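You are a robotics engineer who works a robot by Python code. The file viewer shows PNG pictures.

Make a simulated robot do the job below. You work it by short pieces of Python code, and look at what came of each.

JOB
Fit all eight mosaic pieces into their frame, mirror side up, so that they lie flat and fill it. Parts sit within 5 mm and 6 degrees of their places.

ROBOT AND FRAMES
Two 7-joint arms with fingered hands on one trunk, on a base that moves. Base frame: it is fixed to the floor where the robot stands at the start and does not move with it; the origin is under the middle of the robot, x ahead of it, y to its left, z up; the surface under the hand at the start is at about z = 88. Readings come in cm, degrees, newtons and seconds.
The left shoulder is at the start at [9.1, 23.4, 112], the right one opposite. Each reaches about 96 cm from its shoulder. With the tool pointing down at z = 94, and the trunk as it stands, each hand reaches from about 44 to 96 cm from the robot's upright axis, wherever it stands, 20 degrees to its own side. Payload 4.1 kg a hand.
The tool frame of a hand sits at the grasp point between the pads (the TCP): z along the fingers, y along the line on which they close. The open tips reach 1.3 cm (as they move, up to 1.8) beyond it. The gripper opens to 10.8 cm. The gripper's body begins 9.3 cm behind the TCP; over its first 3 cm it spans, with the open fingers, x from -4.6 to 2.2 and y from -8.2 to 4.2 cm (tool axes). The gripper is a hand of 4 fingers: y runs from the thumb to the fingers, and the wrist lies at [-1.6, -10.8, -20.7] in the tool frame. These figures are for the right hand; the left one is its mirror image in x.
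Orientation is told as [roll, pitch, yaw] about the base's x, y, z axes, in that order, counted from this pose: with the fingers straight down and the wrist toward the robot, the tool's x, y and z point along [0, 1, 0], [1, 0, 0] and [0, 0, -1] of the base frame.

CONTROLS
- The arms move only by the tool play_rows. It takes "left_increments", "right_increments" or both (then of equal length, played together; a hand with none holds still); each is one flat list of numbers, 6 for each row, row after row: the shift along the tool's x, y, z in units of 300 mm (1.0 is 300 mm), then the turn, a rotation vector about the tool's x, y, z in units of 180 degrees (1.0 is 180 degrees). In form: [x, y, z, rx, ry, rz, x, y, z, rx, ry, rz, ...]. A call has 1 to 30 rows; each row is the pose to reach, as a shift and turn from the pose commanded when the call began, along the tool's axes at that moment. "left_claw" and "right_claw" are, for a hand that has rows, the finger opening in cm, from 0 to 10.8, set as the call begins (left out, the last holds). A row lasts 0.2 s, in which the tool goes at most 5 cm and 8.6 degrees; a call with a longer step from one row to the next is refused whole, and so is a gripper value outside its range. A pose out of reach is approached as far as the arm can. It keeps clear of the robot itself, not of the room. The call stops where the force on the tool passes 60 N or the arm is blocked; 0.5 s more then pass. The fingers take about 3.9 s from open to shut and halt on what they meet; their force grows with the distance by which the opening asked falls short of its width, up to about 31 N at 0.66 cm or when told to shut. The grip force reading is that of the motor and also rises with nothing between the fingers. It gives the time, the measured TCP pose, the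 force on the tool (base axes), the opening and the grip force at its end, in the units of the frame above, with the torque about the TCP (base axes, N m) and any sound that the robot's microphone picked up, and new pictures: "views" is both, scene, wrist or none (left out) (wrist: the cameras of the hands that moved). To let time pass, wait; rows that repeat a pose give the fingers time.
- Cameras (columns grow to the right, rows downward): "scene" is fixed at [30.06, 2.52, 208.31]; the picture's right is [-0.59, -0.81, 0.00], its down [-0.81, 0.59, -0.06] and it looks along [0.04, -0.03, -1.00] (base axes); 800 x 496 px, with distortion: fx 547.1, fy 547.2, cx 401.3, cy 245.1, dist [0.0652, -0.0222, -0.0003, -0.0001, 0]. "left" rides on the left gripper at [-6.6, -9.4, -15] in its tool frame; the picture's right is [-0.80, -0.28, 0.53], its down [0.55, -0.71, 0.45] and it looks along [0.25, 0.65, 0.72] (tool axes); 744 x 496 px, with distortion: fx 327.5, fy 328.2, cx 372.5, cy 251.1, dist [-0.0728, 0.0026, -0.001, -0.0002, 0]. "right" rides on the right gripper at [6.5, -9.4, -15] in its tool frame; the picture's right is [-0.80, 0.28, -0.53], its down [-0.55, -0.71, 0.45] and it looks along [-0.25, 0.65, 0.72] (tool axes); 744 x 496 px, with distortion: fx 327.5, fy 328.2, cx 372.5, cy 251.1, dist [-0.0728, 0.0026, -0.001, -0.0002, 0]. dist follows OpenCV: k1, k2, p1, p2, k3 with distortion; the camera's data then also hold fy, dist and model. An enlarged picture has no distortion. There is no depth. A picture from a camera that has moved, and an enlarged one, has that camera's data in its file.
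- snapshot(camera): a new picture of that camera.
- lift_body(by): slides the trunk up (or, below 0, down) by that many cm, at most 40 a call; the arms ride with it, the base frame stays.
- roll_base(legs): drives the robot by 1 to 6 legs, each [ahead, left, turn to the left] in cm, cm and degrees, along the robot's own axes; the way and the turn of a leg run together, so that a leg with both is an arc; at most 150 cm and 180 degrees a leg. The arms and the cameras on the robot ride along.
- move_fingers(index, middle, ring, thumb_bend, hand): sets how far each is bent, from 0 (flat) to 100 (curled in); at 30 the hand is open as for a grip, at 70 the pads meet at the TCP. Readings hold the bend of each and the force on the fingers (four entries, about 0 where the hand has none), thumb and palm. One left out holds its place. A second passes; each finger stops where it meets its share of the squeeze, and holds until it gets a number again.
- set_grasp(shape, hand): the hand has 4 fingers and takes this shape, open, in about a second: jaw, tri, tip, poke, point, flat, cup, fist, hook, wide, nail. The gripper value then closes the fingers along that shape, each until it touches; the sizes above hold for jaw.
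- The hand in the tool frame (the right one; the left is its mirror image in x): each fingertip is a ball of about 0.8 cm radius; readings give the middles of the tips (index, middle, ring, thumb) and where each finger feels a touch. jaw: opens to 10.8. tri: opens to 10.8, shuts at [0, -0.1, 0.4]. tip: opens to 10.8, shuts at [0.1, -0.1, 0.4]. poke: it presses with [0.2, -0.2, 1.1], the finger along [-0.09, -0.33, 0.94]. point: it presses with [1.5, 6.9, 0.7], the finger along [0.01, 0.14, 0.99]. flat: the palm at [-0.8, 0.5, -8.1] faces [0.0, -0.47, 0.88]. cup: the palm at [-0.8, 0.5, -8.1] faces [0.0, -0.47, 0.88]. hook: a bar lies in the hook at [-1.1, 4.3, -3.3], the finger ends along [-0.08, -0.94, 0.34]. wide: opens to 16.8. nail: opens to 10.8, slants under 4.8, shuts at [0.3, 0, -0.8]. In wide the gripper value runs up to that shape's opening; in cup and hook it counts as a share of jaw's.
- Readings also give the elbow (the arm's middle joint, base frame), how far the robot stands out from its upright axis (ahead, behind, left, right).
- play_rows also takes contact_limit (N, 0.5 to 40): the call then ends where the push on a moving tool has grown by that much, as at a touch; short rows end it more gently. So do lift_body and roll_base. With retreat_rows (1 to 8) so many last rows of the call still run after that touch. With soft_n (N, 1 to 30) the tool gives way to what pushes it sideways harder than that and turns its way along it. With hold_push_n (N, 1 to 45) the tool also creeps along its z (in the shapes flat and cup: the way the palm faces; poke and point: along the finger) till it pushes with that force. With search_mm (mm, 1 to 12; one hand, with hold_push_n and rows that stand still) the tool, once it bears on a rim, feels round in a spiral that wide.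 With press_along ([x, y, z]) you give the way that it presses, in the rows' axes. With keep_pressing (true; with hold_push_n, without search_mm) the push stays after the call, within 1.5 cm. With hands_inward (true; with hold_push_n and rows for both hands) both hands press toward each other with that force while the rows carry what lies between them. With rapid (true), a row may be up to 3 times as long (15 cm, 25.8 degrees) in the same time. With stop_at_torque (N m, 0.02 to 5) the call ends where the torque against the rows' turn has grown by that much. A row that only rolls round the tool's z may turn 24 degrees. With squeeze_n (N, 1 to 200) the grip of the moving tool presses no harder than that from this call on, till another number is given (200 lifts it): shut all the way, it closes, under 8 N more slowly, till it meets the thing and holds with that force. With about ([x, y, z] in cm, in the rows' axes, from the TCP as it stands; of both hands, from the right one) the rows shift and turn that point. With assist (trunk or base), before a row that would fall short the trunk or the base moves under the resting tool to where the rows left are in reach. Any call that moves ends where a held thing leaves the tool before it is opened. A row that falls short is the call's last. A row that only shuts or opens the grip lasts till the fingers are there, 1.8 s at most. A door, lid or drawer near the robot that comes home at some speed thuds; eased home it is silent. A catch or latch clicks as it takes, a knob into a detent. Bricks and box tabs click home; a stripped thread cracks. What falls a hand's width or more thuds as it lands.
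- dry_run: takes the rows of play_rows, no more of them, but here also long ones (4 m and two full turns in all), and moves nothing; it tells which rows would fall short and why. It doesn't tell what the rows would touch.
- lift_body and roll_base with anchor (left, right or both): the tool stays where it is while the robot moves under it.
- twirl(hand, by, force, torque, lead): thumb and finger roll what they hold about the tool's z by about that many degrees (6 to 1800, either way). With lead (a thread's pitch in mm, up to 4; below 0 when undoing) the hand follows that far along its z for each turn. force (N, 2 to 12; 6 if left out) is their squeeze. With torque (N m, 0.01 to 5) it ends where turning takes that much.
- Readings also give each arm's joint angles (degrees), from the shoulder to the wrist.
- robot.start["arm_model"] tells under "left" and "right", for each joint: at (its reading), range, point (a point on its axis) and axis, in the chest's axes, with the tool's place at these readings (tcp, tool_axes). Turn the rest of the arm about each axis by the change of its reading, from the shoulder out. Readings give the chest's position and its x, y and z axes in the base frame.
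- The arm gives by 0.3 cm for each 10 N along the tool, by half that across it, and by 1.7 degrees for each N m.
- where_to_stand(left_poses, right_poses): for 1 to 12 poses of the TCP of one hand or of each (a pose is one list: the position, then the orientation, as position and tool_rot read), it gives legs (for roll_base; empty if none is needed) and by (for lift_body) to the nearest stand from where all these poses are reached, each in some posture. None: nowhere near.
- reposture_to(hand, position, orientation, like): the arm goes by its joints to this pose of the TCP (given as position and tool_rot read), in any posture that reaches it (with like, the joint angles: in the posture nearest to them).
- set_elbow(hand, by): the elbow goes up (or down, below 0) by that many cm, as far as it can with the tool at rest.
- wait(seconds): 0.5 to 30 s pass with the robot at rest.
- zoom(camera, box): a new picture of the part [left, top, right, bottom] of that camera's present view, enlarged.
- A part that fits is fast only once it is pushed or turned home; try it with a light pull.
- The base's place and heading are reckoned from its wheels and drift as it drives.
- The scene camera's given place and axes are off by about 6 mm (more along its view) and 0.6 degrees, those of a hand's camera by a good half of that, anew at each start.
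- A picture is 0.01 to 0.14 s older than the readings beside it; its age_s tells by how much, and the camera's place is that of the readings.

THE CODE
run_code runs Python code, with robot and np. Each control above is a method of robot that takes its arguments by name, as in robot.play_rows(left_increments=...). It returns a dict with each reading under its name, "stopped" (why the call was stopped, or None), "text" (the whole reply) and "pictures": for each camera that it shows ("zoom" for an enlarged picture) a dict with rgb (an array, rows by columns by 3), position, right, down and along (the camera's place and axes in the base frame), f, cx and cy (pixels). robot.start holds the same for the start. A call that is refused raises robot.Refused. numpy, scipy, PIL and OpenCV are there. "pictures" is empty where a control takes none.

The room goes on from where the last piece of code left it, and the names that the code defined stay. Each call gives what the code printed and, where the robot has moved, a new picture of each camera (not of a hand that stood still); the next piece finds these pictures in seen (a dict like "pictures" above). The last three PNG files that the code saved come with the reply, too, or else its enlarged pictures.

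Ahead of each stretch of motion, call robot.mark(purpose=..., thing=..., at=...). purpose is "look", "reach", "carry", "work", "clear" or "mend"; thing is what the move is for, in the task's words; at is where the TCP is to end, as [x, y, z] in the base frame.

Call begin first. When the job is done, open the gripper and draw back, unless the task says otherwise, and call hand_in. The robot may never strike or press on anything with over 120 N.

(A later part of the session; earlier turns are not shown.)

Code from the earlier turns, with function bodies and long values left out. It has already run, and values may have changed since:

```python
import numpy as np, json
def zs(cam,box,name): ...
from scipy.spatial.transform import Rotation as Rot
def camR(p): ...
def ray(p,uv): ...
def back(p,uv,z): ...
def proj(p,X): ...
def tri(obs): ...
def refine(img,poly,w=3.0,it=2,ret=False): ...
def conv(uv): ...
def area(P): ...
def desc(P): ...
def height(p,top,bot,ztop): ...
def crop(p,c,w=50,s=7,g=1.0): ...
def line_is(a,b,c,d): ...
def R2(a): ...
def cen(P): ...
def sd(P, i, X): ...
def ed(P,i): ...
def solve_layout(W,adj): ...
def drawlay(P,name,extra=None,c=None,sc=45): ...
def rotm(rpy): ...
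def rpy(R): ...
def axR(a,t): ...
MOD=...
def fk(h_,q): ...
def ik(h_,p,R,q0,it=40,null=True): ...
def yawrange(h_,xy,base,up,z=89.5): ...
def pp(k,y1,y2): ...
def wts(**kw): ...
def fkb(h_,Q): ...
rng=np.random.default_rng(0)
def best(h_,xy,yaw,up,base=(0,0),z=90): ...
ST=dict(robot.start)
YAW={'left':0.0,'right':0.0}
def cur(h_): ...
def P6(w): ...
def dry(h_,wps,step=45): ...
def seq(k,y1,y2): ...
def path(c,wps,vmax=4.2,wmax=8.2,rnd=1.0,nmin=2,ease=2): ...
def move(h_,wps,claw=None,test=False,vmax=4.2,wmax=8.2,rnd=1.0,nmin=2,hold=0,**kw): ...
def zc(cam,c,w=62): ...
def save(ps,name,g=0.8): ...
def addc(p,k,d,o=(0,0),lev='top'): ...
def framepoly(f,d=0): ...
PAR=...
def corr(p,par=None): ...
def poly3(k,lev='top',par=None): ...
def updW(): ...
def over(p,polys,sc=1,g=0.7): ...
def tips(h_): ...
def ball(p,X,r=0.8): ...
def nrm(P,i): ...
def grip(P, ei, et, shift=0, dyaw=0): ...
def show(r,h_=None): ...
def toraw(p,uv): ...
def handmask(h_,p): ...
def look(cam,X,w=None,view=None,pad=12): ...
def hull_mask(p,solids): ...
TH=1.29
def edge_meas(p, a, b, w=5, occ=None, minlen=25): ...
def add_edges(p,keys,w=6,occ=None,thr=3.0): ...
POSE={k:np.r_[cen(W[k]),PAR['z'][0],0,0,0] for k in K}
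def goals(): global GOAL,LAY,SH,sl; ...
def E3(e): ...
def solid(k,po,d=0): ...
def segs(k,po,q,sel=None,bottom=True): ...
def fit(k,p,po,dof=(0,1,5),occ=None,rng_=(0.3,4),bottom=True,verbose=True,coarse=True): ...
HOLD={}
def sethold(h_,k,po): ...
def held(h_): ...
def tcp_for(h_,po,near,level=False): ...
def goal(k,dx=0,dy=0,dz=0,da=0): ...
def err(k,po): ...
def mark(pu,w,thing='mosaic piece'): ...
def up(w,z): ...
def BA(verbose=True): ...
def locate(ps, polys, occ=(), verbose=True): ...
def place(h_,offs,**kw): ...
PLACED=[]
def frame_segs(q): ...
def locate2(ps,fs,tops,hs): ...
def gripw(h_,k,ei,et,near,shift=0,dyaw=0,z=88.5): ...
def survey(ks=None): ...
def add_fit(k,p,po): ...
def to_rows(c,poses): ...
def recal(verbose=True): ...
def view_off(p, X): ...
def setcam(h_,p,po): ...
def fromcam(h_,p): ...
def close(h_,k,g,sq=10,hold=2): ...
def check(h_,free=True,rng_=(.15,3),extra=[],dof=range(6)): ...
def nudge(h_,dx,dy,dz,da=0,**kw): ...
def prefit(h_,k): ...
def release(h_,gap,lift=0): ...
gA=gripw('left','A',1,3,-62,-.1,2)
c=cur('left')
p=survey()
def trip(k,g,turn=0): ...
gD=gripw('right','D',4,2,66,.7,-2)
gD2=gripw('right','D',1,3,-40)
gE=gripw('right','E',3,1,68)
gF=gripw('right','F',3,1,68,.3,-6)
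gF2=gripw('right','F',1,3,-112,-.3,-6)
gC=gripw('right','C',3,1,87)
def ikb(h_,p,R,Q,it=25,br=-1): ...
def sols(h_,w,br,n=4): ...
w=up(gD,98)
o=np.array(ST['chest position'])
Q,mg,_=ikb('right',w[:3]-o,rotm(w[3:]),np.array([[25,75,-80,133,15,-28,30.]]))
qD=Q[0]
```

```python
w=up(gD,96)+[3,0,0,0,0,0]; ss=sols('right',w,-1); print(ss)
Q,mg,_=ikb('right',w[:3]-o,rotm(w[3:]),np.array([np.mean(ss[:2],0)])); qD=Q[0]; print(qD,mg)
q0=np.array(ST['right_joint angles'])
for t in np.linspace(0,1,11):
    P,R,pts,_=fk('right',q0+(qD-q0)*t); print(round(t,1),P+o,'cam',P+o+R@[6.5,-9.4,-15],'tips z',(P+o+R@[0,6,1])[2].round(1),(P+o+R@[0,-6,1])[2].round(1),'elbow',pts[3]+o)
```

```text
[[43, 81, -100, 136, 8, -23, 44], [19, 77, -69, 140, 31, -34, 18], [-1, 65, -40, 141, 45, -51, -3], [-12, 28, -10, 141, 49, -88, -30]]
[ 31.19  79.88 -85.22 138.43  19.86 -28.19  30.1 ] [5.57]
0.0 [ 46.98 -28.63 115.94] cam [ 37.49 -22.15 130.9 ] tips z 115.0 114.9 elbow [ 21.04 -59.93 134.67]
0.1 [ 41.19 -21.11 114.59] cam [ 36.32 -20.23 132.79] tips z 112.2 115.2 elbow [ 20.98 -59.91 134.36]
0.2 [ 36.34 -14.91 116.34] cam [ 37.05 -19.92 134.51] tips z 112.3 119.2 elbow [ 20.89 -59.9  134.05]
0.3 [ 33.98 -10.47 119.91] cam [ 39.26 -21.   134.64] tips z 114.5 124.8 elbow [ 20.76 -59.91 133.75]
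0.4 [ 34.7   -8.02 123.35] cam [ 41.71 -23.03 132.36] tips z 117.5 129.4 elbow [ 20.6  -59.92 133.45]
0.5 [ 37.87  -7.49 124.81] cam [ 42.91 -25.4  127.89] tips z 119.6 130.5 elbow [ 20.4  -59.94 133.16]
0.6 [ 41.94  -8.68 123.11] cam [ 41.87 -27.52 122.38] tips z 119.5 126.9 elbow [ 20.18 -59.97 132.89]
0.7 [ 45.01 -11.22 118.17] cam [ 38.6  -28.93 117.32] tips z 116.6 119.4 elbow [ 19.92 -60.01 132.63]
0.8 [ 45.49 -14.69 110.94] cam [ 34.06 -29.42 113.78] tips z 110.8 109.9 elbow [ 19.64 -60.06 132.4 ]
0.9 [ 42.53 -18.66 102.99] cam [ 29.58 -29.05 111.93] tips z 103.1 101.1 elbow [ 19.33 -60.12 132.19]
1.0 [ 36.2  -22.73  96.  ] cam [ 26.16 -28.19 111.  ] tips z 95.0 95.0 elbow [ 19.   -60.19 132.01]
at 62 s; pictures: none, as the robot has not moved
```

```python
mark('reach',gD)
r=robot.set_grasp(shape='nail',hand='right'); show(r,'right')
try:
    r=robot.reposture_to(hand='right',position=[float(x) for x in w[:3]],orientation=[0.,0.,float(w[5])],like=[float(x) for x in qD]); YAW['right']=w[5]; show(r,'right')
except robot.Refused as e: print('refused',e)
```

```text
t 63.0 stopped None
  right {'position': [47.33, -28.61, 115.56], 'tool_rot': [0.1, 0.1, 0.1], 'force': [0.0, 0.9, -0.4], 'torque': [0.02, 0.0, 0.0], 'finger_gap': 10.01, 'grasp_force': 0.1, 'finger forces': [0.0, 0.0, 0.0, 0.0, 0.0, 0.0], 'fingertips': [[0.04, 6.03, 0.24], [-0.7, -6.13, 0.19]], 'joint angles': [32.6, 79.0, -25.1, 134.6, -122.3, 79.7, -120.6], 'elbow': [20.93, -59.74, 134.43]}
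t 67.7 stopped None
  right {'position': [36.37, -22.78, 96.02], 'tool_rot': [0.1, 0.1, 63.0], 'force': [-0.8, 0.1, -0.3], 'torque': [-0.02, -0.01, 0.01], 'finger_gap': 9.96, 'grasp_force': 0.0, 'finger forces': [0.0, 0.1, 0.0, 0.0, 0.0, 0.0], 'fingertips': [[0.02, 6.06, 0.37], [-0.7, -6.13, 0.19]], 'joint angles': [29.7, 80.3, -83.2, 139.4, 20.9, -29.1, 28.8], 'elbow': [18.29, -60.11, 131.8]}
at 68 s; pictures: scene, right
```

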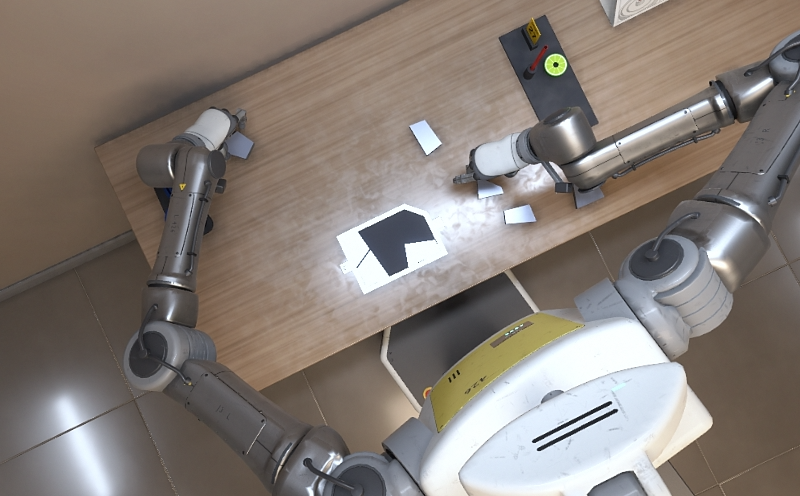

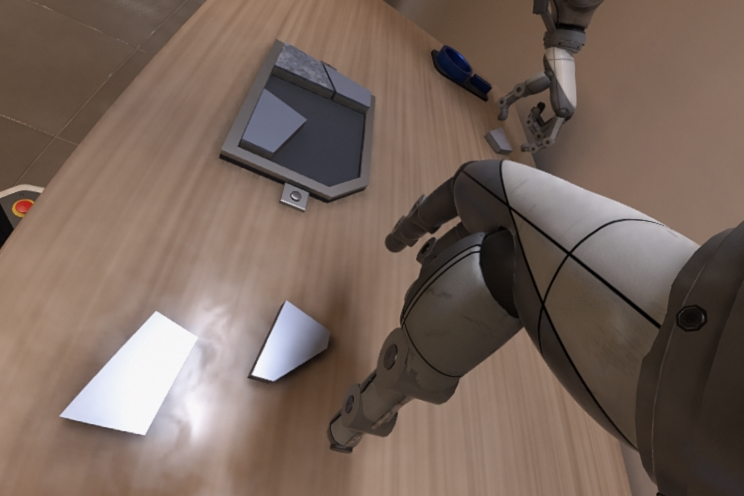

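```python
pD,poD=prefit('right','D'); pE,poE=prefit('right','E'); pf2=look('right',poly3('out'))
add_fit('D',pD,poD); add_fit('E',pE,poE); recal(False)
occ=hull_mask(pf2,[solid(k,POSE[k]) for k in PLACED]); add_edges(pf2,['out'],4,occ,2.5); recal()
save([over(pD,[poly3('D'),poly3('D','bot')]),over(pE,[poly3('E')]),over(pf2,[poly3('in'),poly3('out')]+[solid(k,POSE[k]) for k in PLACED])],'a.png',1)
gD=gripw('right','D',4,2,66,.7,-2); gE=gripw('right','E',3,1,68); gF=gripw('right','F',3,1,68,.3,-6); gC=gripw('right','C',3,1,87)
print(dry('right',trip('D',gD)+trip('E',gE)+trip('F',gF)+trip('C',gC),step=25))
```

```text
fit D [ 33.76 -22.64  89.29   0.     0.    -0.1 ] d [-0.1   0.07  0.    0.    0.   -0.1 ] +- [0.01 0.01 0.11] ['t0:0.0', 't1:0.2', 't2:0.1', 't3:0.4', 't4:0.1', 'b2:0.2', 'b3:0.3', 'v4:0.5']
fit D [ 33.75 -22.64  89.3    0.     0.    -0.11] d [-0.   -0.    0.01  0.    0.   -0.01] +- [0.01 0.01 0.04 0.1 ] ['t0:0.0', 't1:0.3', 't2:0.2', 't3:0.3', 't4:0.0', 'b2:0.2', 'b3:0.3', 'v4:0.6']
fit E [ 25.02 -24.82  89.29   0.     0.    -0.04] d [-0.12  0.07  0.    0.    0.   -0.04] +- [0.01 0.01 0.11] ['t0:0.3', 't1:0.3', 't2:0.2', 't3:0.5']
fit E [ 25.02 -24.82  89.33   0.     0.    -0.02] d [ 0.   -0.    0.03  0.    0.    0.02] +- [0.01 0.01 0.04 0.11] ['t0:0.4', 't1:0.1', 't2:0.4', 't3:0.2']
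D 0 [-0.  0.] (np.float64(27.751925953110945), 54)
D 1 [-0.25 -0.25] (np.float64(56.35620597801796), 228)
D 2 [-0.25  0.25] (np.float64(71.94122951837974), 76)
D 3 [-0.25 -0.5 ] (np.float64(69.13128302033743), 302)
D 4 [-0.25  0.  ] (np.float64(30.596338229593933), 188)
E 0 [ 0.25 -0.  ] (np.float64(37.328574651539775), 272)
E 1 [-0.25 -0.25] (np.float64(74.95505556725492), 228)
E 2 [-0.    0.25] (np.float64(49.118120436073234), 380)
E 3 [-0.25 -0.5 ] (np.float64(38.776602173708255), 108)
[('out', 0, [0.8, 0.7], 8.9), ('out', 1, [-1.0, -1.0], 15.3), ('out', 2, [-1.3, -1.0], 23.4), ('out', 3, [0.7, 1.2], 7.9)]
scene [-0.21  0.01 -0.88 -0.51 -0.3  -0.21] +- [0.28 0.27 0.26 0.13 0.13 0.12]
left [-0.31 -0.03  0.01 -0.08  0.6  -0.12] +- [0.08 0.08 0.09 0.1  0.11 0.11]
right [-0.02  0.13 -0.1   0.02 -0.44  0.07] +- [0.12 0.11 0.14 0.13 0.15 0.14]
z [89.3  89.02 88.   88.5 ] +- [0.05 0.05 0.04 0.05]
frame [ 36.22   1.6  -10.27  11.98  18.28   3.23   1.06] +- [0.08 0.09 0.12 0.03 0.04 0.01 0.  ]
v_l0 [ 0.08  0.04 -0.01 -0.04  0.09  0.01] +- [0.11 0.1  0.09 0.12 0.13 0.12]
v_r0 [-0.02 -0.01 -0.02 -0.07 -0.09  0.01] +- [0.11 0.1  0.09 0.12 0.13 0.11]
v_l1 [-0.07  0.02  0.05  0.03 -0.03 -0.07] +- [0.08 0.07 0.07 0.08 0.09 0.08]
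v_l13.2 [-0.08 -0.04  0.01  0.04  0.    0.01] +- [0.08 0.07 0.07 0.09 0.09 0.09]
v_l17.3 [ 0.04 -0.04 -0.07 -0.05  0.03  0.03] +- [0.08 0.07 0.07 0.08 0.09 0.08]
v_l25.1 [-0.03  0.    0.02 -0.   -0.01 -0.01] +- [0.11 0.11 0.1  0.14 0.14 0.13]
v_r67.7 [0.01 0.04 0.01 0.08 0.02 0.  ] +- [0.1  0.11 0.09 0.12 0.13 0.11]
rms 0.55 worst [('l1', 'out', 0, -4.1), ('l1', 'out', 4, -2.5), ('r0', 'B', 2, -2.4), ('r0', 'B', 2, -2.2), ('l1', 'H', 1, 2.2), ('l1', 'out', 0, -2.1)]
D width 5.31 yaw 63.0
E width 6.11 yaw 66.3
F width 5.83 yaw 65.5
C width 3.89 yaw 85.2
(13, 'every row is in reach\nright fingertips at the last pose, as now bent (base frame): [[38.7, 10.1, 89.1], [39.7, 3.6, 94.5], [41.4, 3.2, 95.4], [39.4, -2.1, 89.2]]')
at 77 s; pictures: scene, a.png
```

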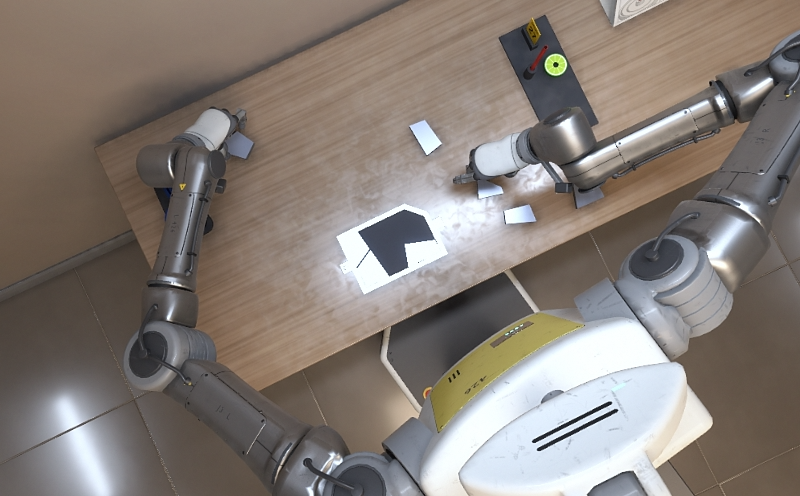

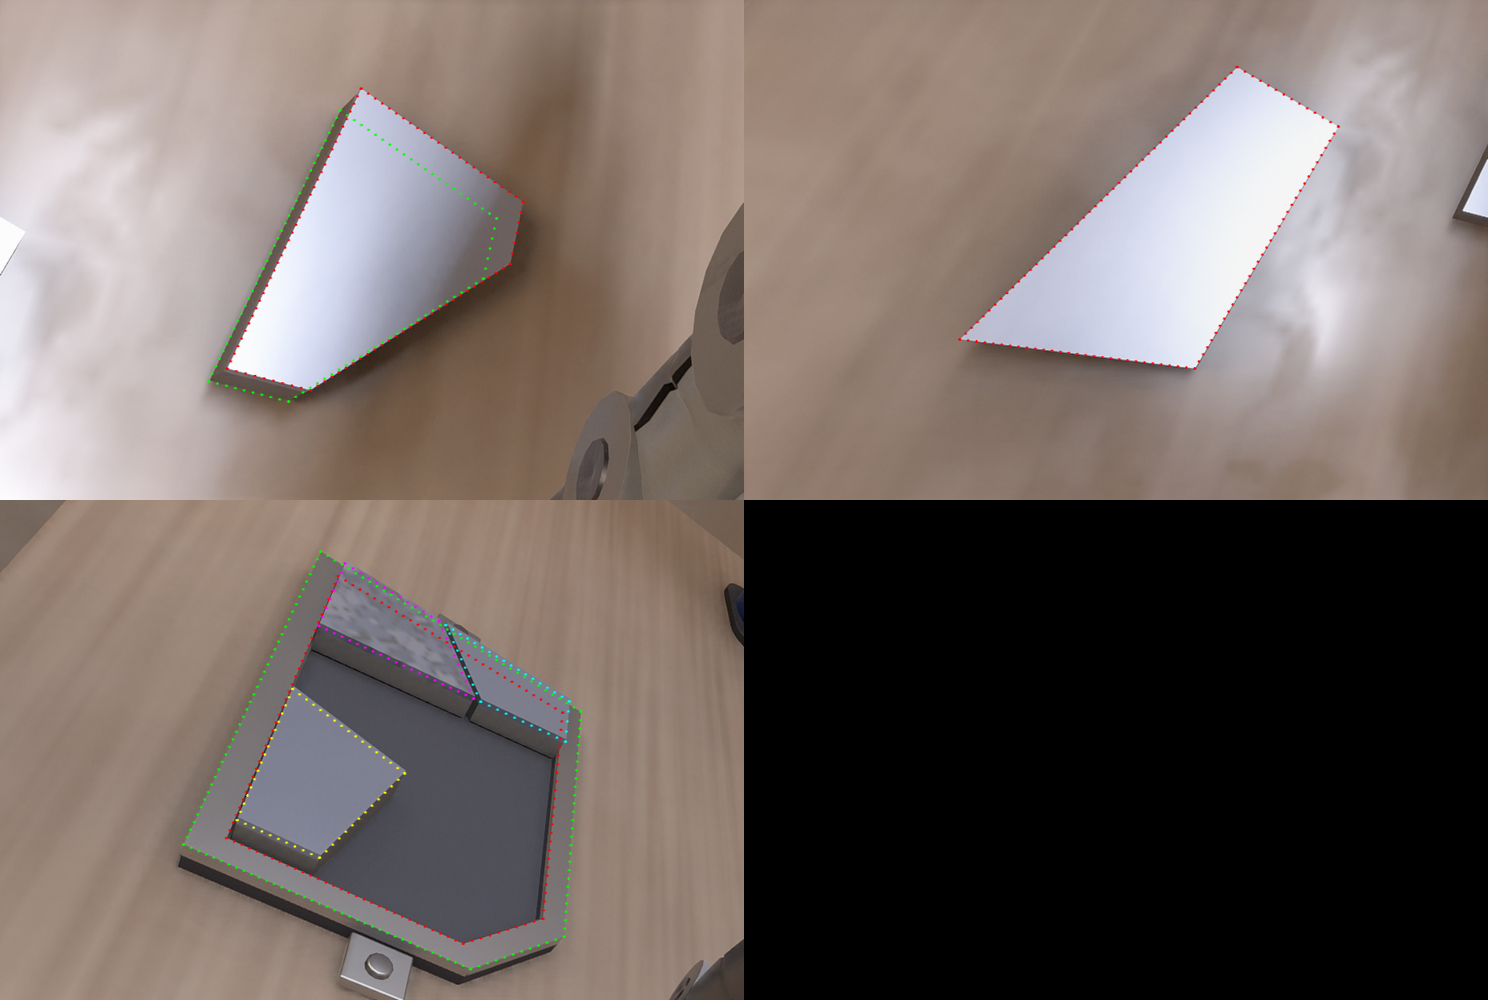

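```python
r=move('right',[up(gD,92),up(gD,90.6)],claw=6.0,vmax=1.5)
pD,poD=prefit('right','D'); POSE['D']=poD
gD=gripw('right','D',4,2,66,.7,-2,z=88.95)
def tipplan(h_,k,g):
    T=g[:3]+np.array(ST[h_+'_fingertips'])[[0,3]]@rotm(g[3:]).T; P=solid(k,POSE[k])[:,:2]
    for X in T:
        i=int(np.argmax([sd(P,i,X[:2])[0] for i in range(len(P))])); a,b=ed(P,i); L=np.linalg.norm(b-a)
        print('tip',X,'edge',i,'dist',sd(P,i,X[:2]),'along',round((X[:2]-a)@(b-a)/L,2),'of',round(L,2))
tipplan('right','D',gD)
T=tips('right'); p=look('right',T[[0,3]],w=120); save([over(p,[ball(p,T[0]),ball(p,T[3]),solid('D',poD)])],'a.png',1)
```

```text
t 81.4 stopped None
  right {'position': [33.04, -22.65, 90.53], 'tool_rot': [0.1, 0.1, 63.0], 'force': [-0.5, -0.6, -0.3], 'torque': [-0.03, 0.0, 0.03], 'finger_gap': 5.98, 'grasp_force': 0.0, 'finger forces': [0.1, 0.0, 0.0, 0.1, 0.0, 0.0], 'fingertips': [[-0.01, 3.78, -0.2], [-0.27, -3.74, -0.31]], 'joint angles': [19.5, 75.5, -81.3, 134.2, 11.2, -27.8, 29.7], 'elbow': [15.74, -59.73, 127.55]}
fit D [ 33.79 -22.78  89.3    0.     0.     0.18] d [ 0.01 -0.07  0.    0.    0.    0.18] +- [0.01 0.01 0.19] ['t2:0.1', 't3:1.4', 't4:0.7', 'b2:0.1', 'b3:1.2', 'v3:0.9']
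fit D [ 33.77 -22.8   89.33   0.     0.     0.02] d [-0.02 -0.02  0.04  0.    0.   -0.15] +- [0.03 0.02 0.05 0.22] ['t2:0.1', 't3:1.3', 't4:0.3', 'b2:0.3', 'b3:1.2', 'v3:0.9', 'v4:0.9']
D width 5.31 yaw 63.2
tip [ 34.84 -19.44  89.15] edge 4 dist [1.19] along 1.14 of 3.97
tip [ 31.68 -26.27  89.26] edge 2 dist [1.07] along 0.54 of 1.45
at 81 s; pictures: scene, right, a.png
```

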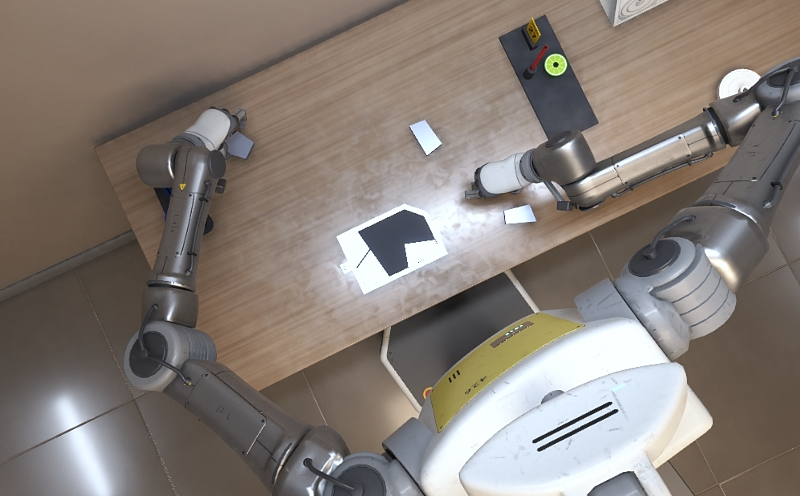

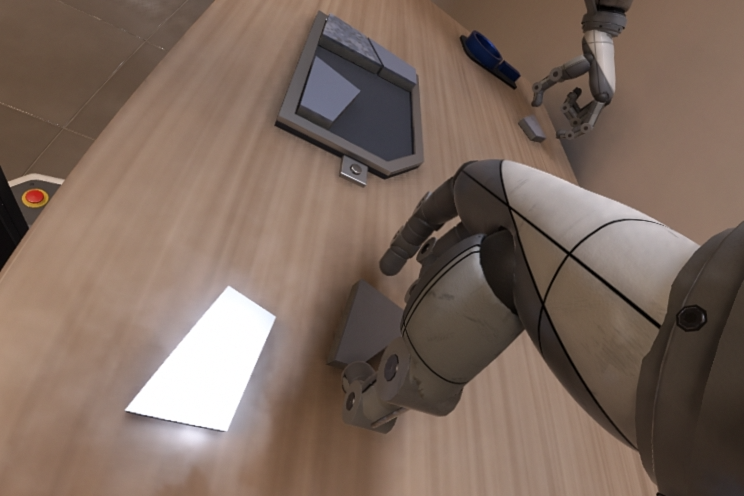

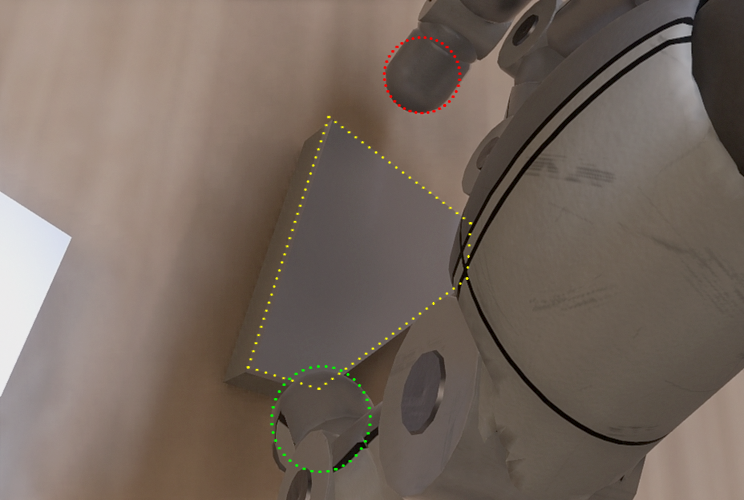

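```python
r=move('right',[gD],vmax=0.5,contact_limit=4)
assert max(r['right_finger forces'])<3
zc_=88.72+0.5*(r['right_position'][2]-88.95)
close('right','D',up(gD,zc_))
tg=tcp_for('right',goal('D',-.4,.4,1.3),68); c=cur('right'); print(tg)
mark('carry',tcp_for('right',goal('D'),68))
r=move('right',[up(c,92.5),up(tg,92.5),tg],vmax=2.8)
po=check('right')
```

```text
t 83.1 stopped None
  right {'position': [33.24, -22.93, 88.97], 'tool_rot': [-0.3, -0.2, 63.1], 'force': [-0.4, 0.5, -0.1], 'torque': [0.04, 0.02, 0.0], 'finger_gap': 6.01, 'grasp_force': 0.1, 'finger forces': [0.0, 0.0, 0.1, 0.1, 0.1, 0.0], 'fingertips': [[-0.01, 3.78, -0.2], [-0.27, -3.74, -0.31]], 'joint angles': [17.4, 74.1, -80.4, 131.4, 9.4, -26.1, 29.3], 'elbow': [15.22, -59.45, 125.71]}
t 84.4 stopped None
  right {'position': [33.07, -22.94, 88.92], 'tool_rot': [0.2, 0.0, 63.6], 'force': [1.0, -1.6, 4.5], 'mean force': [0.27, 0.0, 2.18], 'torque': [0.1, -0.02, 0.0], 'finger_gap': 4.79, 'grasp_force': 7.3, 'finger forces': [8.7, 0.1, 0.0, 0.0, 7.9, 0.0], 'fingertips': [[0.03, 2.96, -0.79], [-0.25, -3.33, -0.57]], 'touch': [[0.11, 2.6, -0.39], None, None, [-0.13, -2.72, -0.56]], 'joint angles': [18.9, 74.1, -81.6, 131.5, 11.0, -26.2, 28.6], 'elbow': [15.86, -59.35, 126.23]}
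fit D [ 33.6  -22.75  89.3    0.     0.     0.36] d [-0.19  0.03  0.    0.    0.    0.18] +- [0.01 0.01 0.13] ['t2:0.2', 't3:0.2', 'b2:0.3', 'b3:0.3', 'v3:0.0', 'v4:0.2']
in hand [-0.39  0.4  -0.38] tilt [0.2 0. ]
[37.51 -4.75 90.71  0.    0.   68.24]
t 87.9 stopped None
  right {'position': [37.52, -4.48, 90.47], 'tool_rot': [-0.2, -0.1, 68.2], 'force': [0.9, 0.1, -0.4], 'torque': [0.05, 0.01, -0.04], 'finger_gap': 4.18, 'grasp_force': 10.2, 'finger forces': [10.2, 0.0, 0.1, 0.0, 9.2, 0.0], 'fingertips': [[0.11, 2.85, -0.6], [-0.17, -2.94, -0.81]], 'touch': [[-0.39, 2.74, 0.13], None, None, [-0.02, -2.34, -0.81]], 'joint angles': [33.4, 47.2, -85.3, 129.0, 16.5, -49.4, 31.9], 'elbow': [27.5, -47.81, 115.86]}
view v_r87.9 [-0.13 -0.05  0.14  0.1   0.01 -0.03] n 19 rms 0.58
as held before [-0.37  0.68  0.72 -0.01]
fit D [38.11 -4.02 90.52 -9.62  0.75  4.04] d [ 0.01  0.23  0.   -9.63  1.17 -0.95] +- [0.03 0.03 0.05 0.93 0.68 0.43] ['t3:0.1', 'b2:0.1', 'b3:0.1', 'v3:0.1', 'v4:0.1']
ERR [-0.4   0.91  0.73 -0.96] tilt [-9.62  0.75]
in hand [-0.38  0.65 -0.04] tilt [3.31 9.04]
at 88 s; pictures: scene, right, g.png, a.png
```

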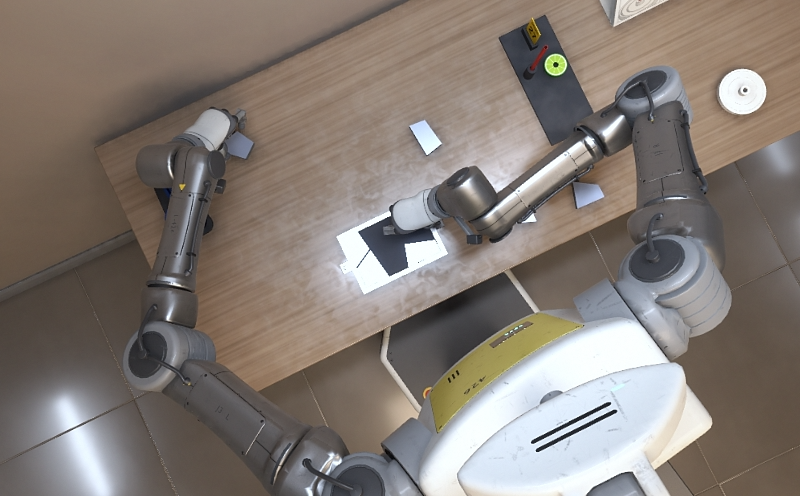

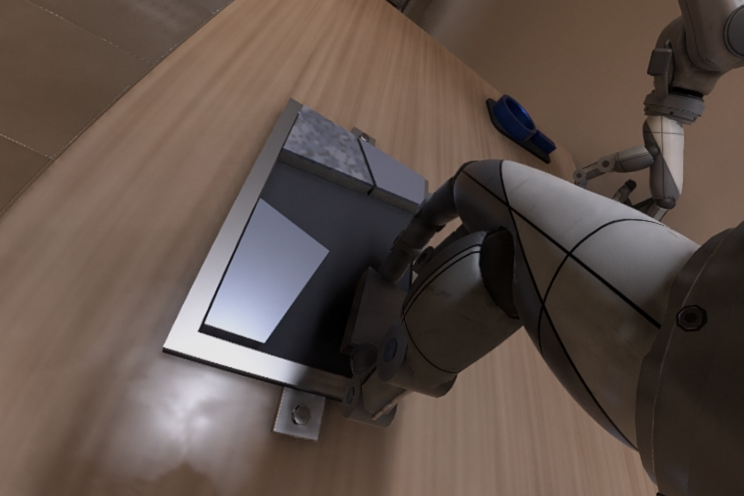

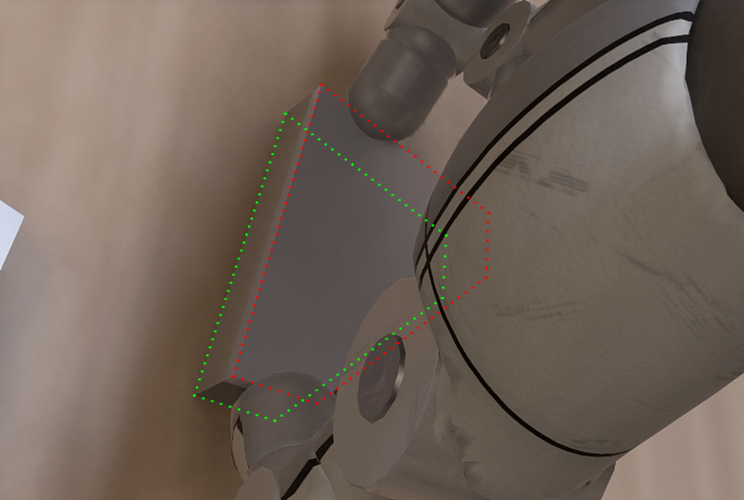

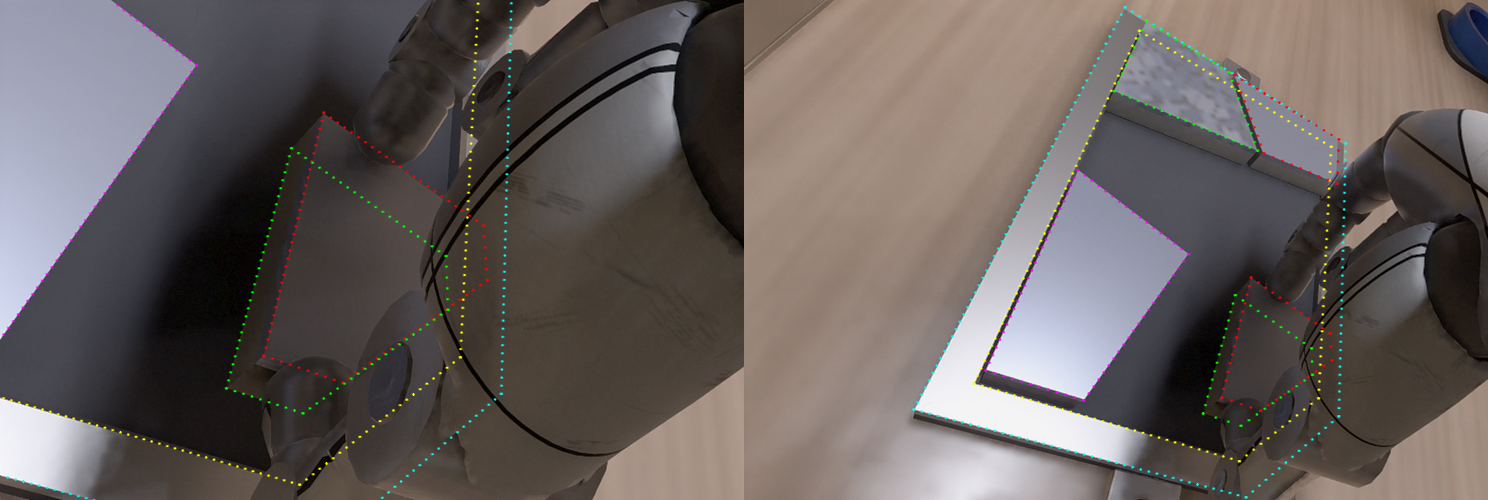

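```python
p=look('right',solid('D',po)[[2,3,4]],pad=18); p['rgb']=np.clip(p['rgb'].astype(float)*2.2,0,255).astype(np.uint8)
po2=fit('D',p,po,dof=range(6),rng_=(1.0,6),coarse=False); print(err('D',po2),po2[3:5])
save([p,over(p,[solid('D',po2),solid('D',po2,TH)],g=1)],'a.png',1)
print(solid('D',po2,TH)[:,2]-PAR['z'][3])
```

```text
fit D [38.15 -4.   90.45 -9.58  0.8   4.02] d [ 0.04  0.02 -0.06  0.05  0.05 -0.01] +- [0.06 0.04 0.1  0.5  0.45 0.23] ['t2:0.0', 't3:0.0', 't4:0.0', 'b2:0.1', 'b3:0.0', 'v3:0.1', 'v4:0.0']
[-0.37  0.93  0.66 -0.97] [-9.58  0.8 ]
[0.5  0.71 1.13 1.09 0.2 ]
at 88 s; pictures: a.png
```

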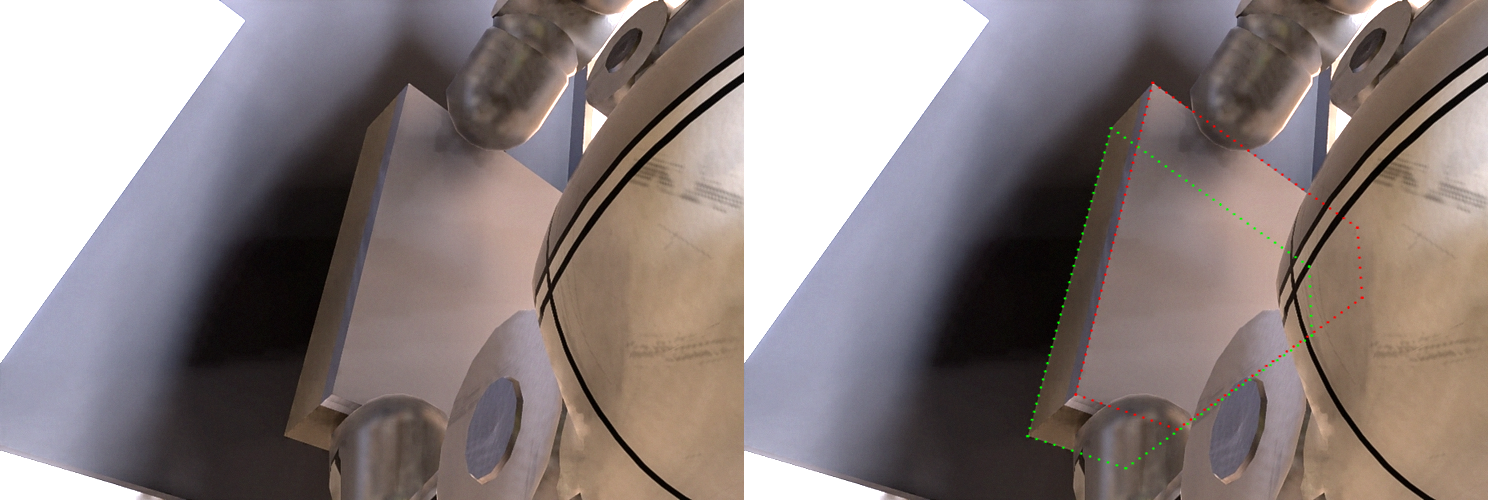

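```python
sethold('right','D',po2); setcam('right',p,po2)
def place(h_,offs,level=False,**kw):
    k=HOLD[h_][0]; y=cur(h_)[5]; kw.setdefault('vmax',0.45); kw.setdefault('contact_limit',3)
    return move(h_,[tcp_for(h_,goal(k,*o),y,level) for o in offs],**kw)
r=place('right',[(-.2,.3,.3)],level=True,wmax=3)
po=check('right',free=False)
```

```text
in hand [-0.41  0.68  0.02] tilt [3.24 9.02]
t 89.6 stopped None
  right {'position': [37.41, -5.21, 90.05], 'tool_rot': [3.3, -8.9, 68.6], 'force': [0.6, 0.5, -0.1], 'torque': [-0.01, 0.0, 0.02], 'finger_gap': 4.23, 'grasp_force': 9.9, 'finger forces': [10.8, 0.0, 0.0, 0.0, 9.8, 0.0], 'fingertips': [[0.04, 2.87, -0.72], [-0.21, -3.07, -0.87]], 'touch': [[-0.41, 2.6, 0.02], None, None, [0.03, -2.51, -0.75]], 'joint angles': [28.4, 51.6, -82.6, 126.6, 15.8, -33.8, 28.9], 'elbow': [23.97, -50.53, 116.63]}
view v_r89.6 [-0.18  0.05  0.28  0.15 -0.09 -0.1 ] n 19 rms 0.84
as held before [-0.21  0.11  0.39 -0.22]
fit D [38.15 -4.83 90.18 -0.18 -0.1   4.57] d [-0.01  0.   -0.    0.06 -0.05 -0.21] +- [0.04 0.09 0.03 1.13 1.18 0.46] ['t3:0.0']
ERR [-0.22  0.12  0.39 -0.42] tilt [-0.18 -0.1 ]
in hand [-0.54  0.63 -0.06] tilt [3.42 8.98]
at 90 s; pictures: scene, right, a.png
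```

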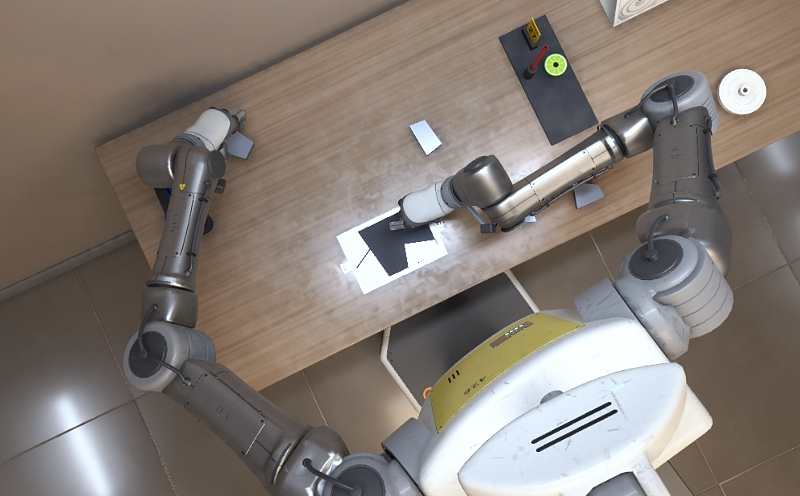

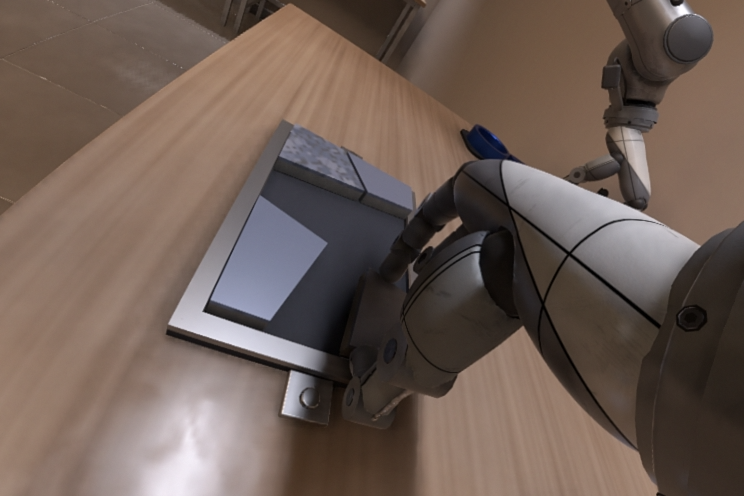

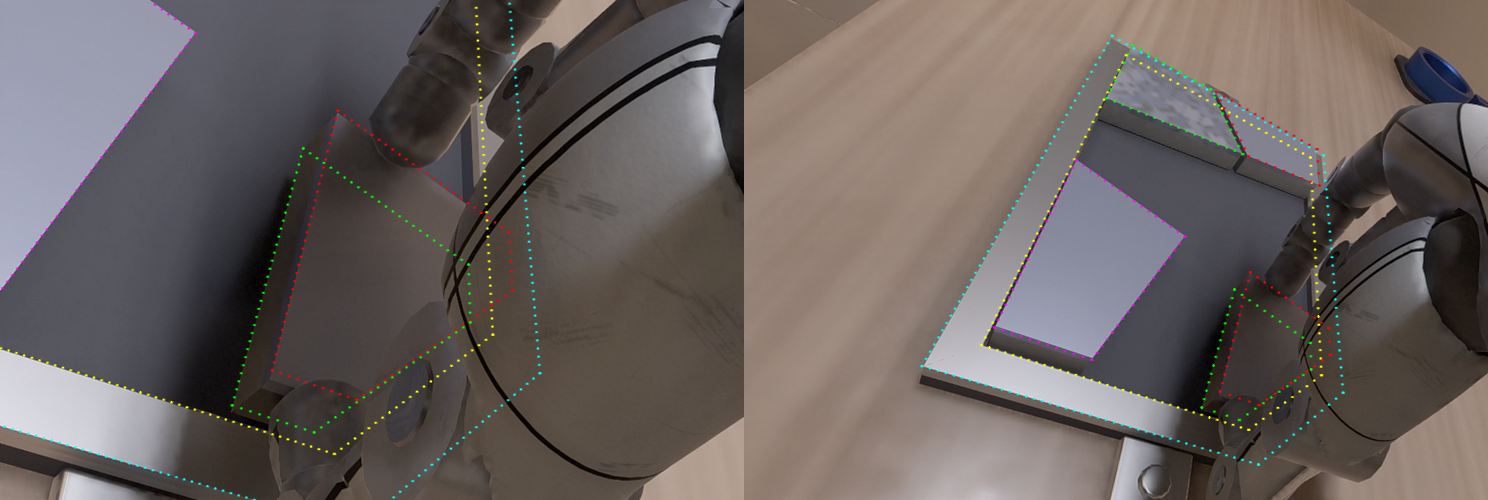

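```python
r=place('right',[(-.15,.1,.17),(.12,-.08,.12)],level=True,vmax=.2)
def check(h_,free=True,rng_=(.15,3),extra=[],dof=range(6),bottom=None):
    k=HOLD[h_][0]; pe=held(h_); p=look(h_,solid(k,pe),pad=30); pw=look(h_,poly3('out'),w=220)
    fs=frame_segs(corr(p)); tops=[solid(j,POSE[j]) for j in PLACED]
    locate2([p,pw],fs,tops+extra,solid(k,pe))
    pe=fromcam(h_,p); print('as held before',err(k,pe))
    if p['rgb'].mean()<80: p['rgb']=np.clip(p['rgb'].astype(float)*2.2,0,255).astype(np.uint8); p.pop('g',None)
    po=fit(k,p,pe,dof=dof,rng_=rng_ if free else (.08,1),bottom=free if bottom is None else bottom,coarse=free); print('ERR',err(k,po),'tilt',po[3:5])
    save([over(x,[solid(k,po),solid(k,po,TH),poly3('in'),poly3('out')]+tops,g=.85) for x in (p,pw)],'a.png',1)
    sethold(h_,k,po); setcam(h_,p,po); return po
po=check('right',rng_=(.1,2))
```

```text
t 91.1 stopped None
  right {'position': [37.71, -5.39, 89.68], 'tool_rot': [3.8, -9.1, 69.0], 'force': [0.3, 1.5, -0.4], 'torque': [0.01, 0.0, -0.03], 'finger_gap': 4.28, 'grasp_force': 10.2, 'finger forces': [12.1, 0.1, 0.1, 0.1, 8.6, 0.0], 'fingertips': [[0.04, 2.87, -0.72], [-0.18, -3.13, -0.96]], 'touch': [[-0.3, 2.69, 0.0], None, None, [0.03, -2.49, -0.77]], 'joint angles': [29.1, 51.9, -83.0, 125.7, 17.2, -32.2, 28.3], 'elbow': [24.53, -50.65, 116.54]}
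view v_r91.1 [-0.17  0.14  0.23 -0.06 -0.11 -0.14] n 19 rms 0.9
as held before [0.03 0.05 0.11 0.05]
fit D [38.39 -4.95 89.89  1.62  0.64  5.29] d [ 0.   -0.01 -0.01  1.53  0.26  0.24] +- [0.02 0.03 0.04 0.6  0.63 0.25] ['t2:0.1', 't3:0.1', 'b2:0.4', 'b3:0.1', 'v3:0.1', 'v4:0.8']
ERR [0.04 0.04 0.1  0.29] tilt [1.62 0.64]
in hand [-0.47  0.68 -0.13] tilt [2.48 7.91]
at 91 s; pictures: scene, right, a.png
```

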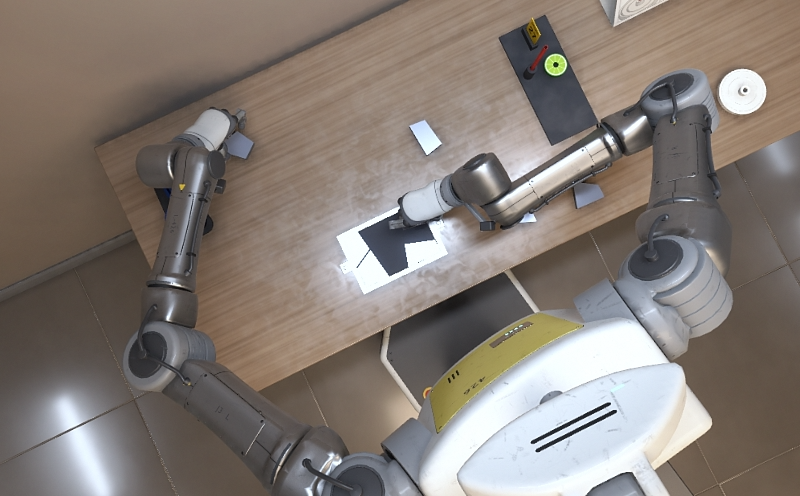

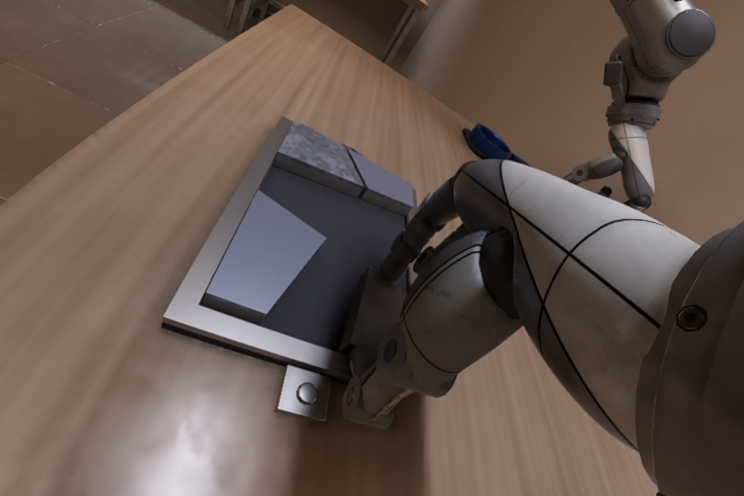

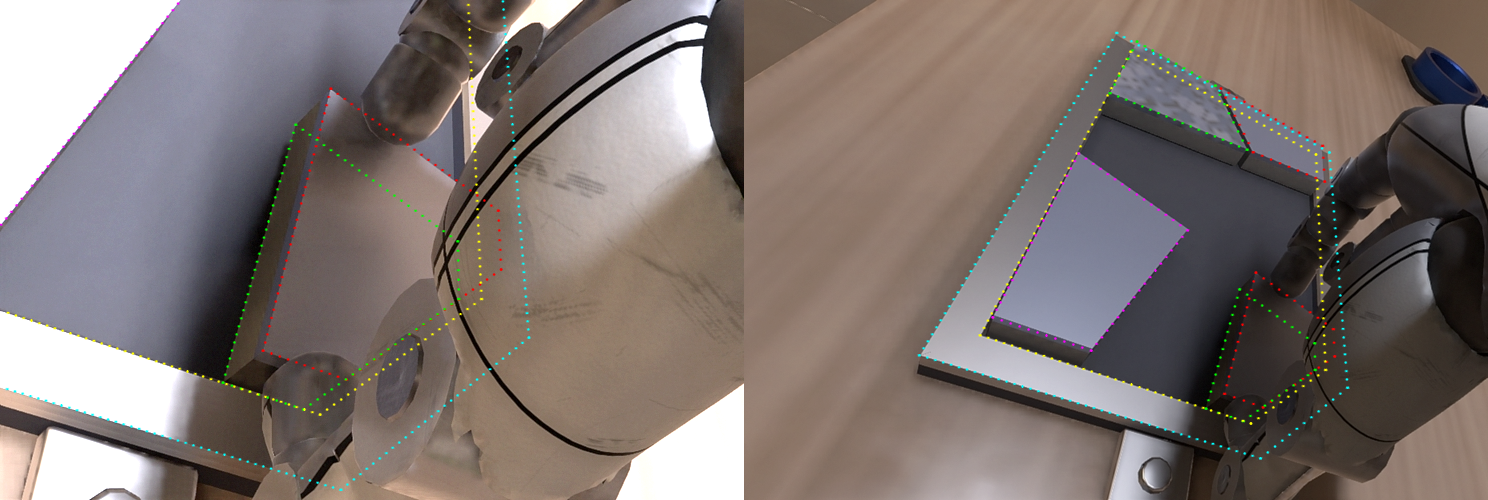

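```python
release('right',5.6,0.35)
gE=gripw('right','E',3,1,68); mark('reach',gE); c=cur('right')
r=move('right',[up(c,93.5),up(gE,93.5),up(gE,91.0)],claw=6.9,vmax=2.8)
pE,poE=prefit('right','E')
p=survey(); save([over(pE,[solid('E',poE),solid('E',poE,TH)]),over(p,[solid(k,POSE[k]) for k in PLACED])],'a.png',1)
```

```text
t 92.0 stopped None
  right {'position': [37.78, -5.63, 90.19], 'tool_rot': [3.8, -9.1, 69.0], 'force': [0.2, 0.4, 0.3], 'torque': [-0.01, 0.03, 0.04], 'finger_gap': 5.27, 'grasp_force': 0.0, 'finger forces': [0.0, 0.0, 0.1, 0.1, 0.0, 0.1], 'fingertips': [[0.0, 3.42, -0.43], [-0.19, -3.41, -0.58]], 'joint angles': [29.4, 52.3, -83.0, 126.2, 17.5, -32.4, 28.4], 'elbow': [24.63, -50.79, 117.06]}
E width 6.11 yaw 66.3
t 95.0 stopped None
  right {'position': [25.27, -24.9, 91.02], 'tool_rot': [-0.1, -0.4, 66.5], 'force': [-0.2, 0.6, 0.0], 'torque': [-0.01, 0.0, 0.0], 'finger_gap': 6.99, 'grasp_force': 0.1, 'finger forces': [0.0, 0.0, 0.1, 0.0, 0.0, 0.0], 'fingertips': [[-0.05, 4.33, 0.3], [-0.42, -4.18, 0.18]], 'joint angles': [5.8, 81.5, -78.8, 137.7, -1.2, -22.8, 29.5], 'elbow': [9.95, -61.49, 129.86]}
fit E [ 25.05 -24.87  89.3    0.     0.    -0.03] d [-0.01  0.02  0.    0.    0.   -0.03] +- [0.01 0.01 0.12] ['t0:0.4', 't1:0.1', 't2:1.1', 't3:0.1', 'b1:0.2', 'b2:0.7', 'v2:0.2', 'v3:0.3']
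fit E [ 25.04 -24.87  89.3    0.     0.    -0.09] d [-0.   -0.    0.01  0.    0.   -0.06] +- [0.02 0.01 0.03 0.12] ['t0:0.4', 't1:0.1', 't2:1.1', 't3:0.3', 'b1:0.3', 'b2:0.8', 'v2:0.3', 'v3:0.3']
fit G [31.41 -2.67 89.79  0.    0.    3.37] d [-0.    0.    0.    0.    0.   -0.03] +- [0.01 0.01 0.17] ['t0:0.2', 't1:0.2', 't2:0.3', 't3:0.2']
    G ERR [-0.08  0.    0.   -0.02]
fit H [ 40.39   8.17  89.79   0.     0.   170.2 ] d [ 0.   -0.    0.    0.    0.    0.08] +- [0.02 0.01 0.2 ] ['t0:0.1', 't1:0.7', 't2:0.5', 't3:0.8']
    H ERR [0.13 0.09 0.   0.12]
fit B [ 34.35   8.41  89.79   0.     0.   144.22] d [-0.  0.  0.  0.  0. -0.] +- [0.01 0.01 0.17] ['t0:0.3', 't1:0.1', 't2:0.3', 't3:0.2']
    B ERR [-0.1   0.05  0.   -0.03]
fit D [38.18 -5.1  89.79  0.    0.    3.48] d [-0.21 -0.14  0.    0.    0.   -1.8 ] +- [0.01 0.01 0.24] ['t0:0.1', 't1:0.1', 't2:0.9', 't3:0.3', 't4:0.5']
    D ERR [-0.14 -0.14  0.   -1.51]
at 95 s; pictures: scene, right, a.png
```

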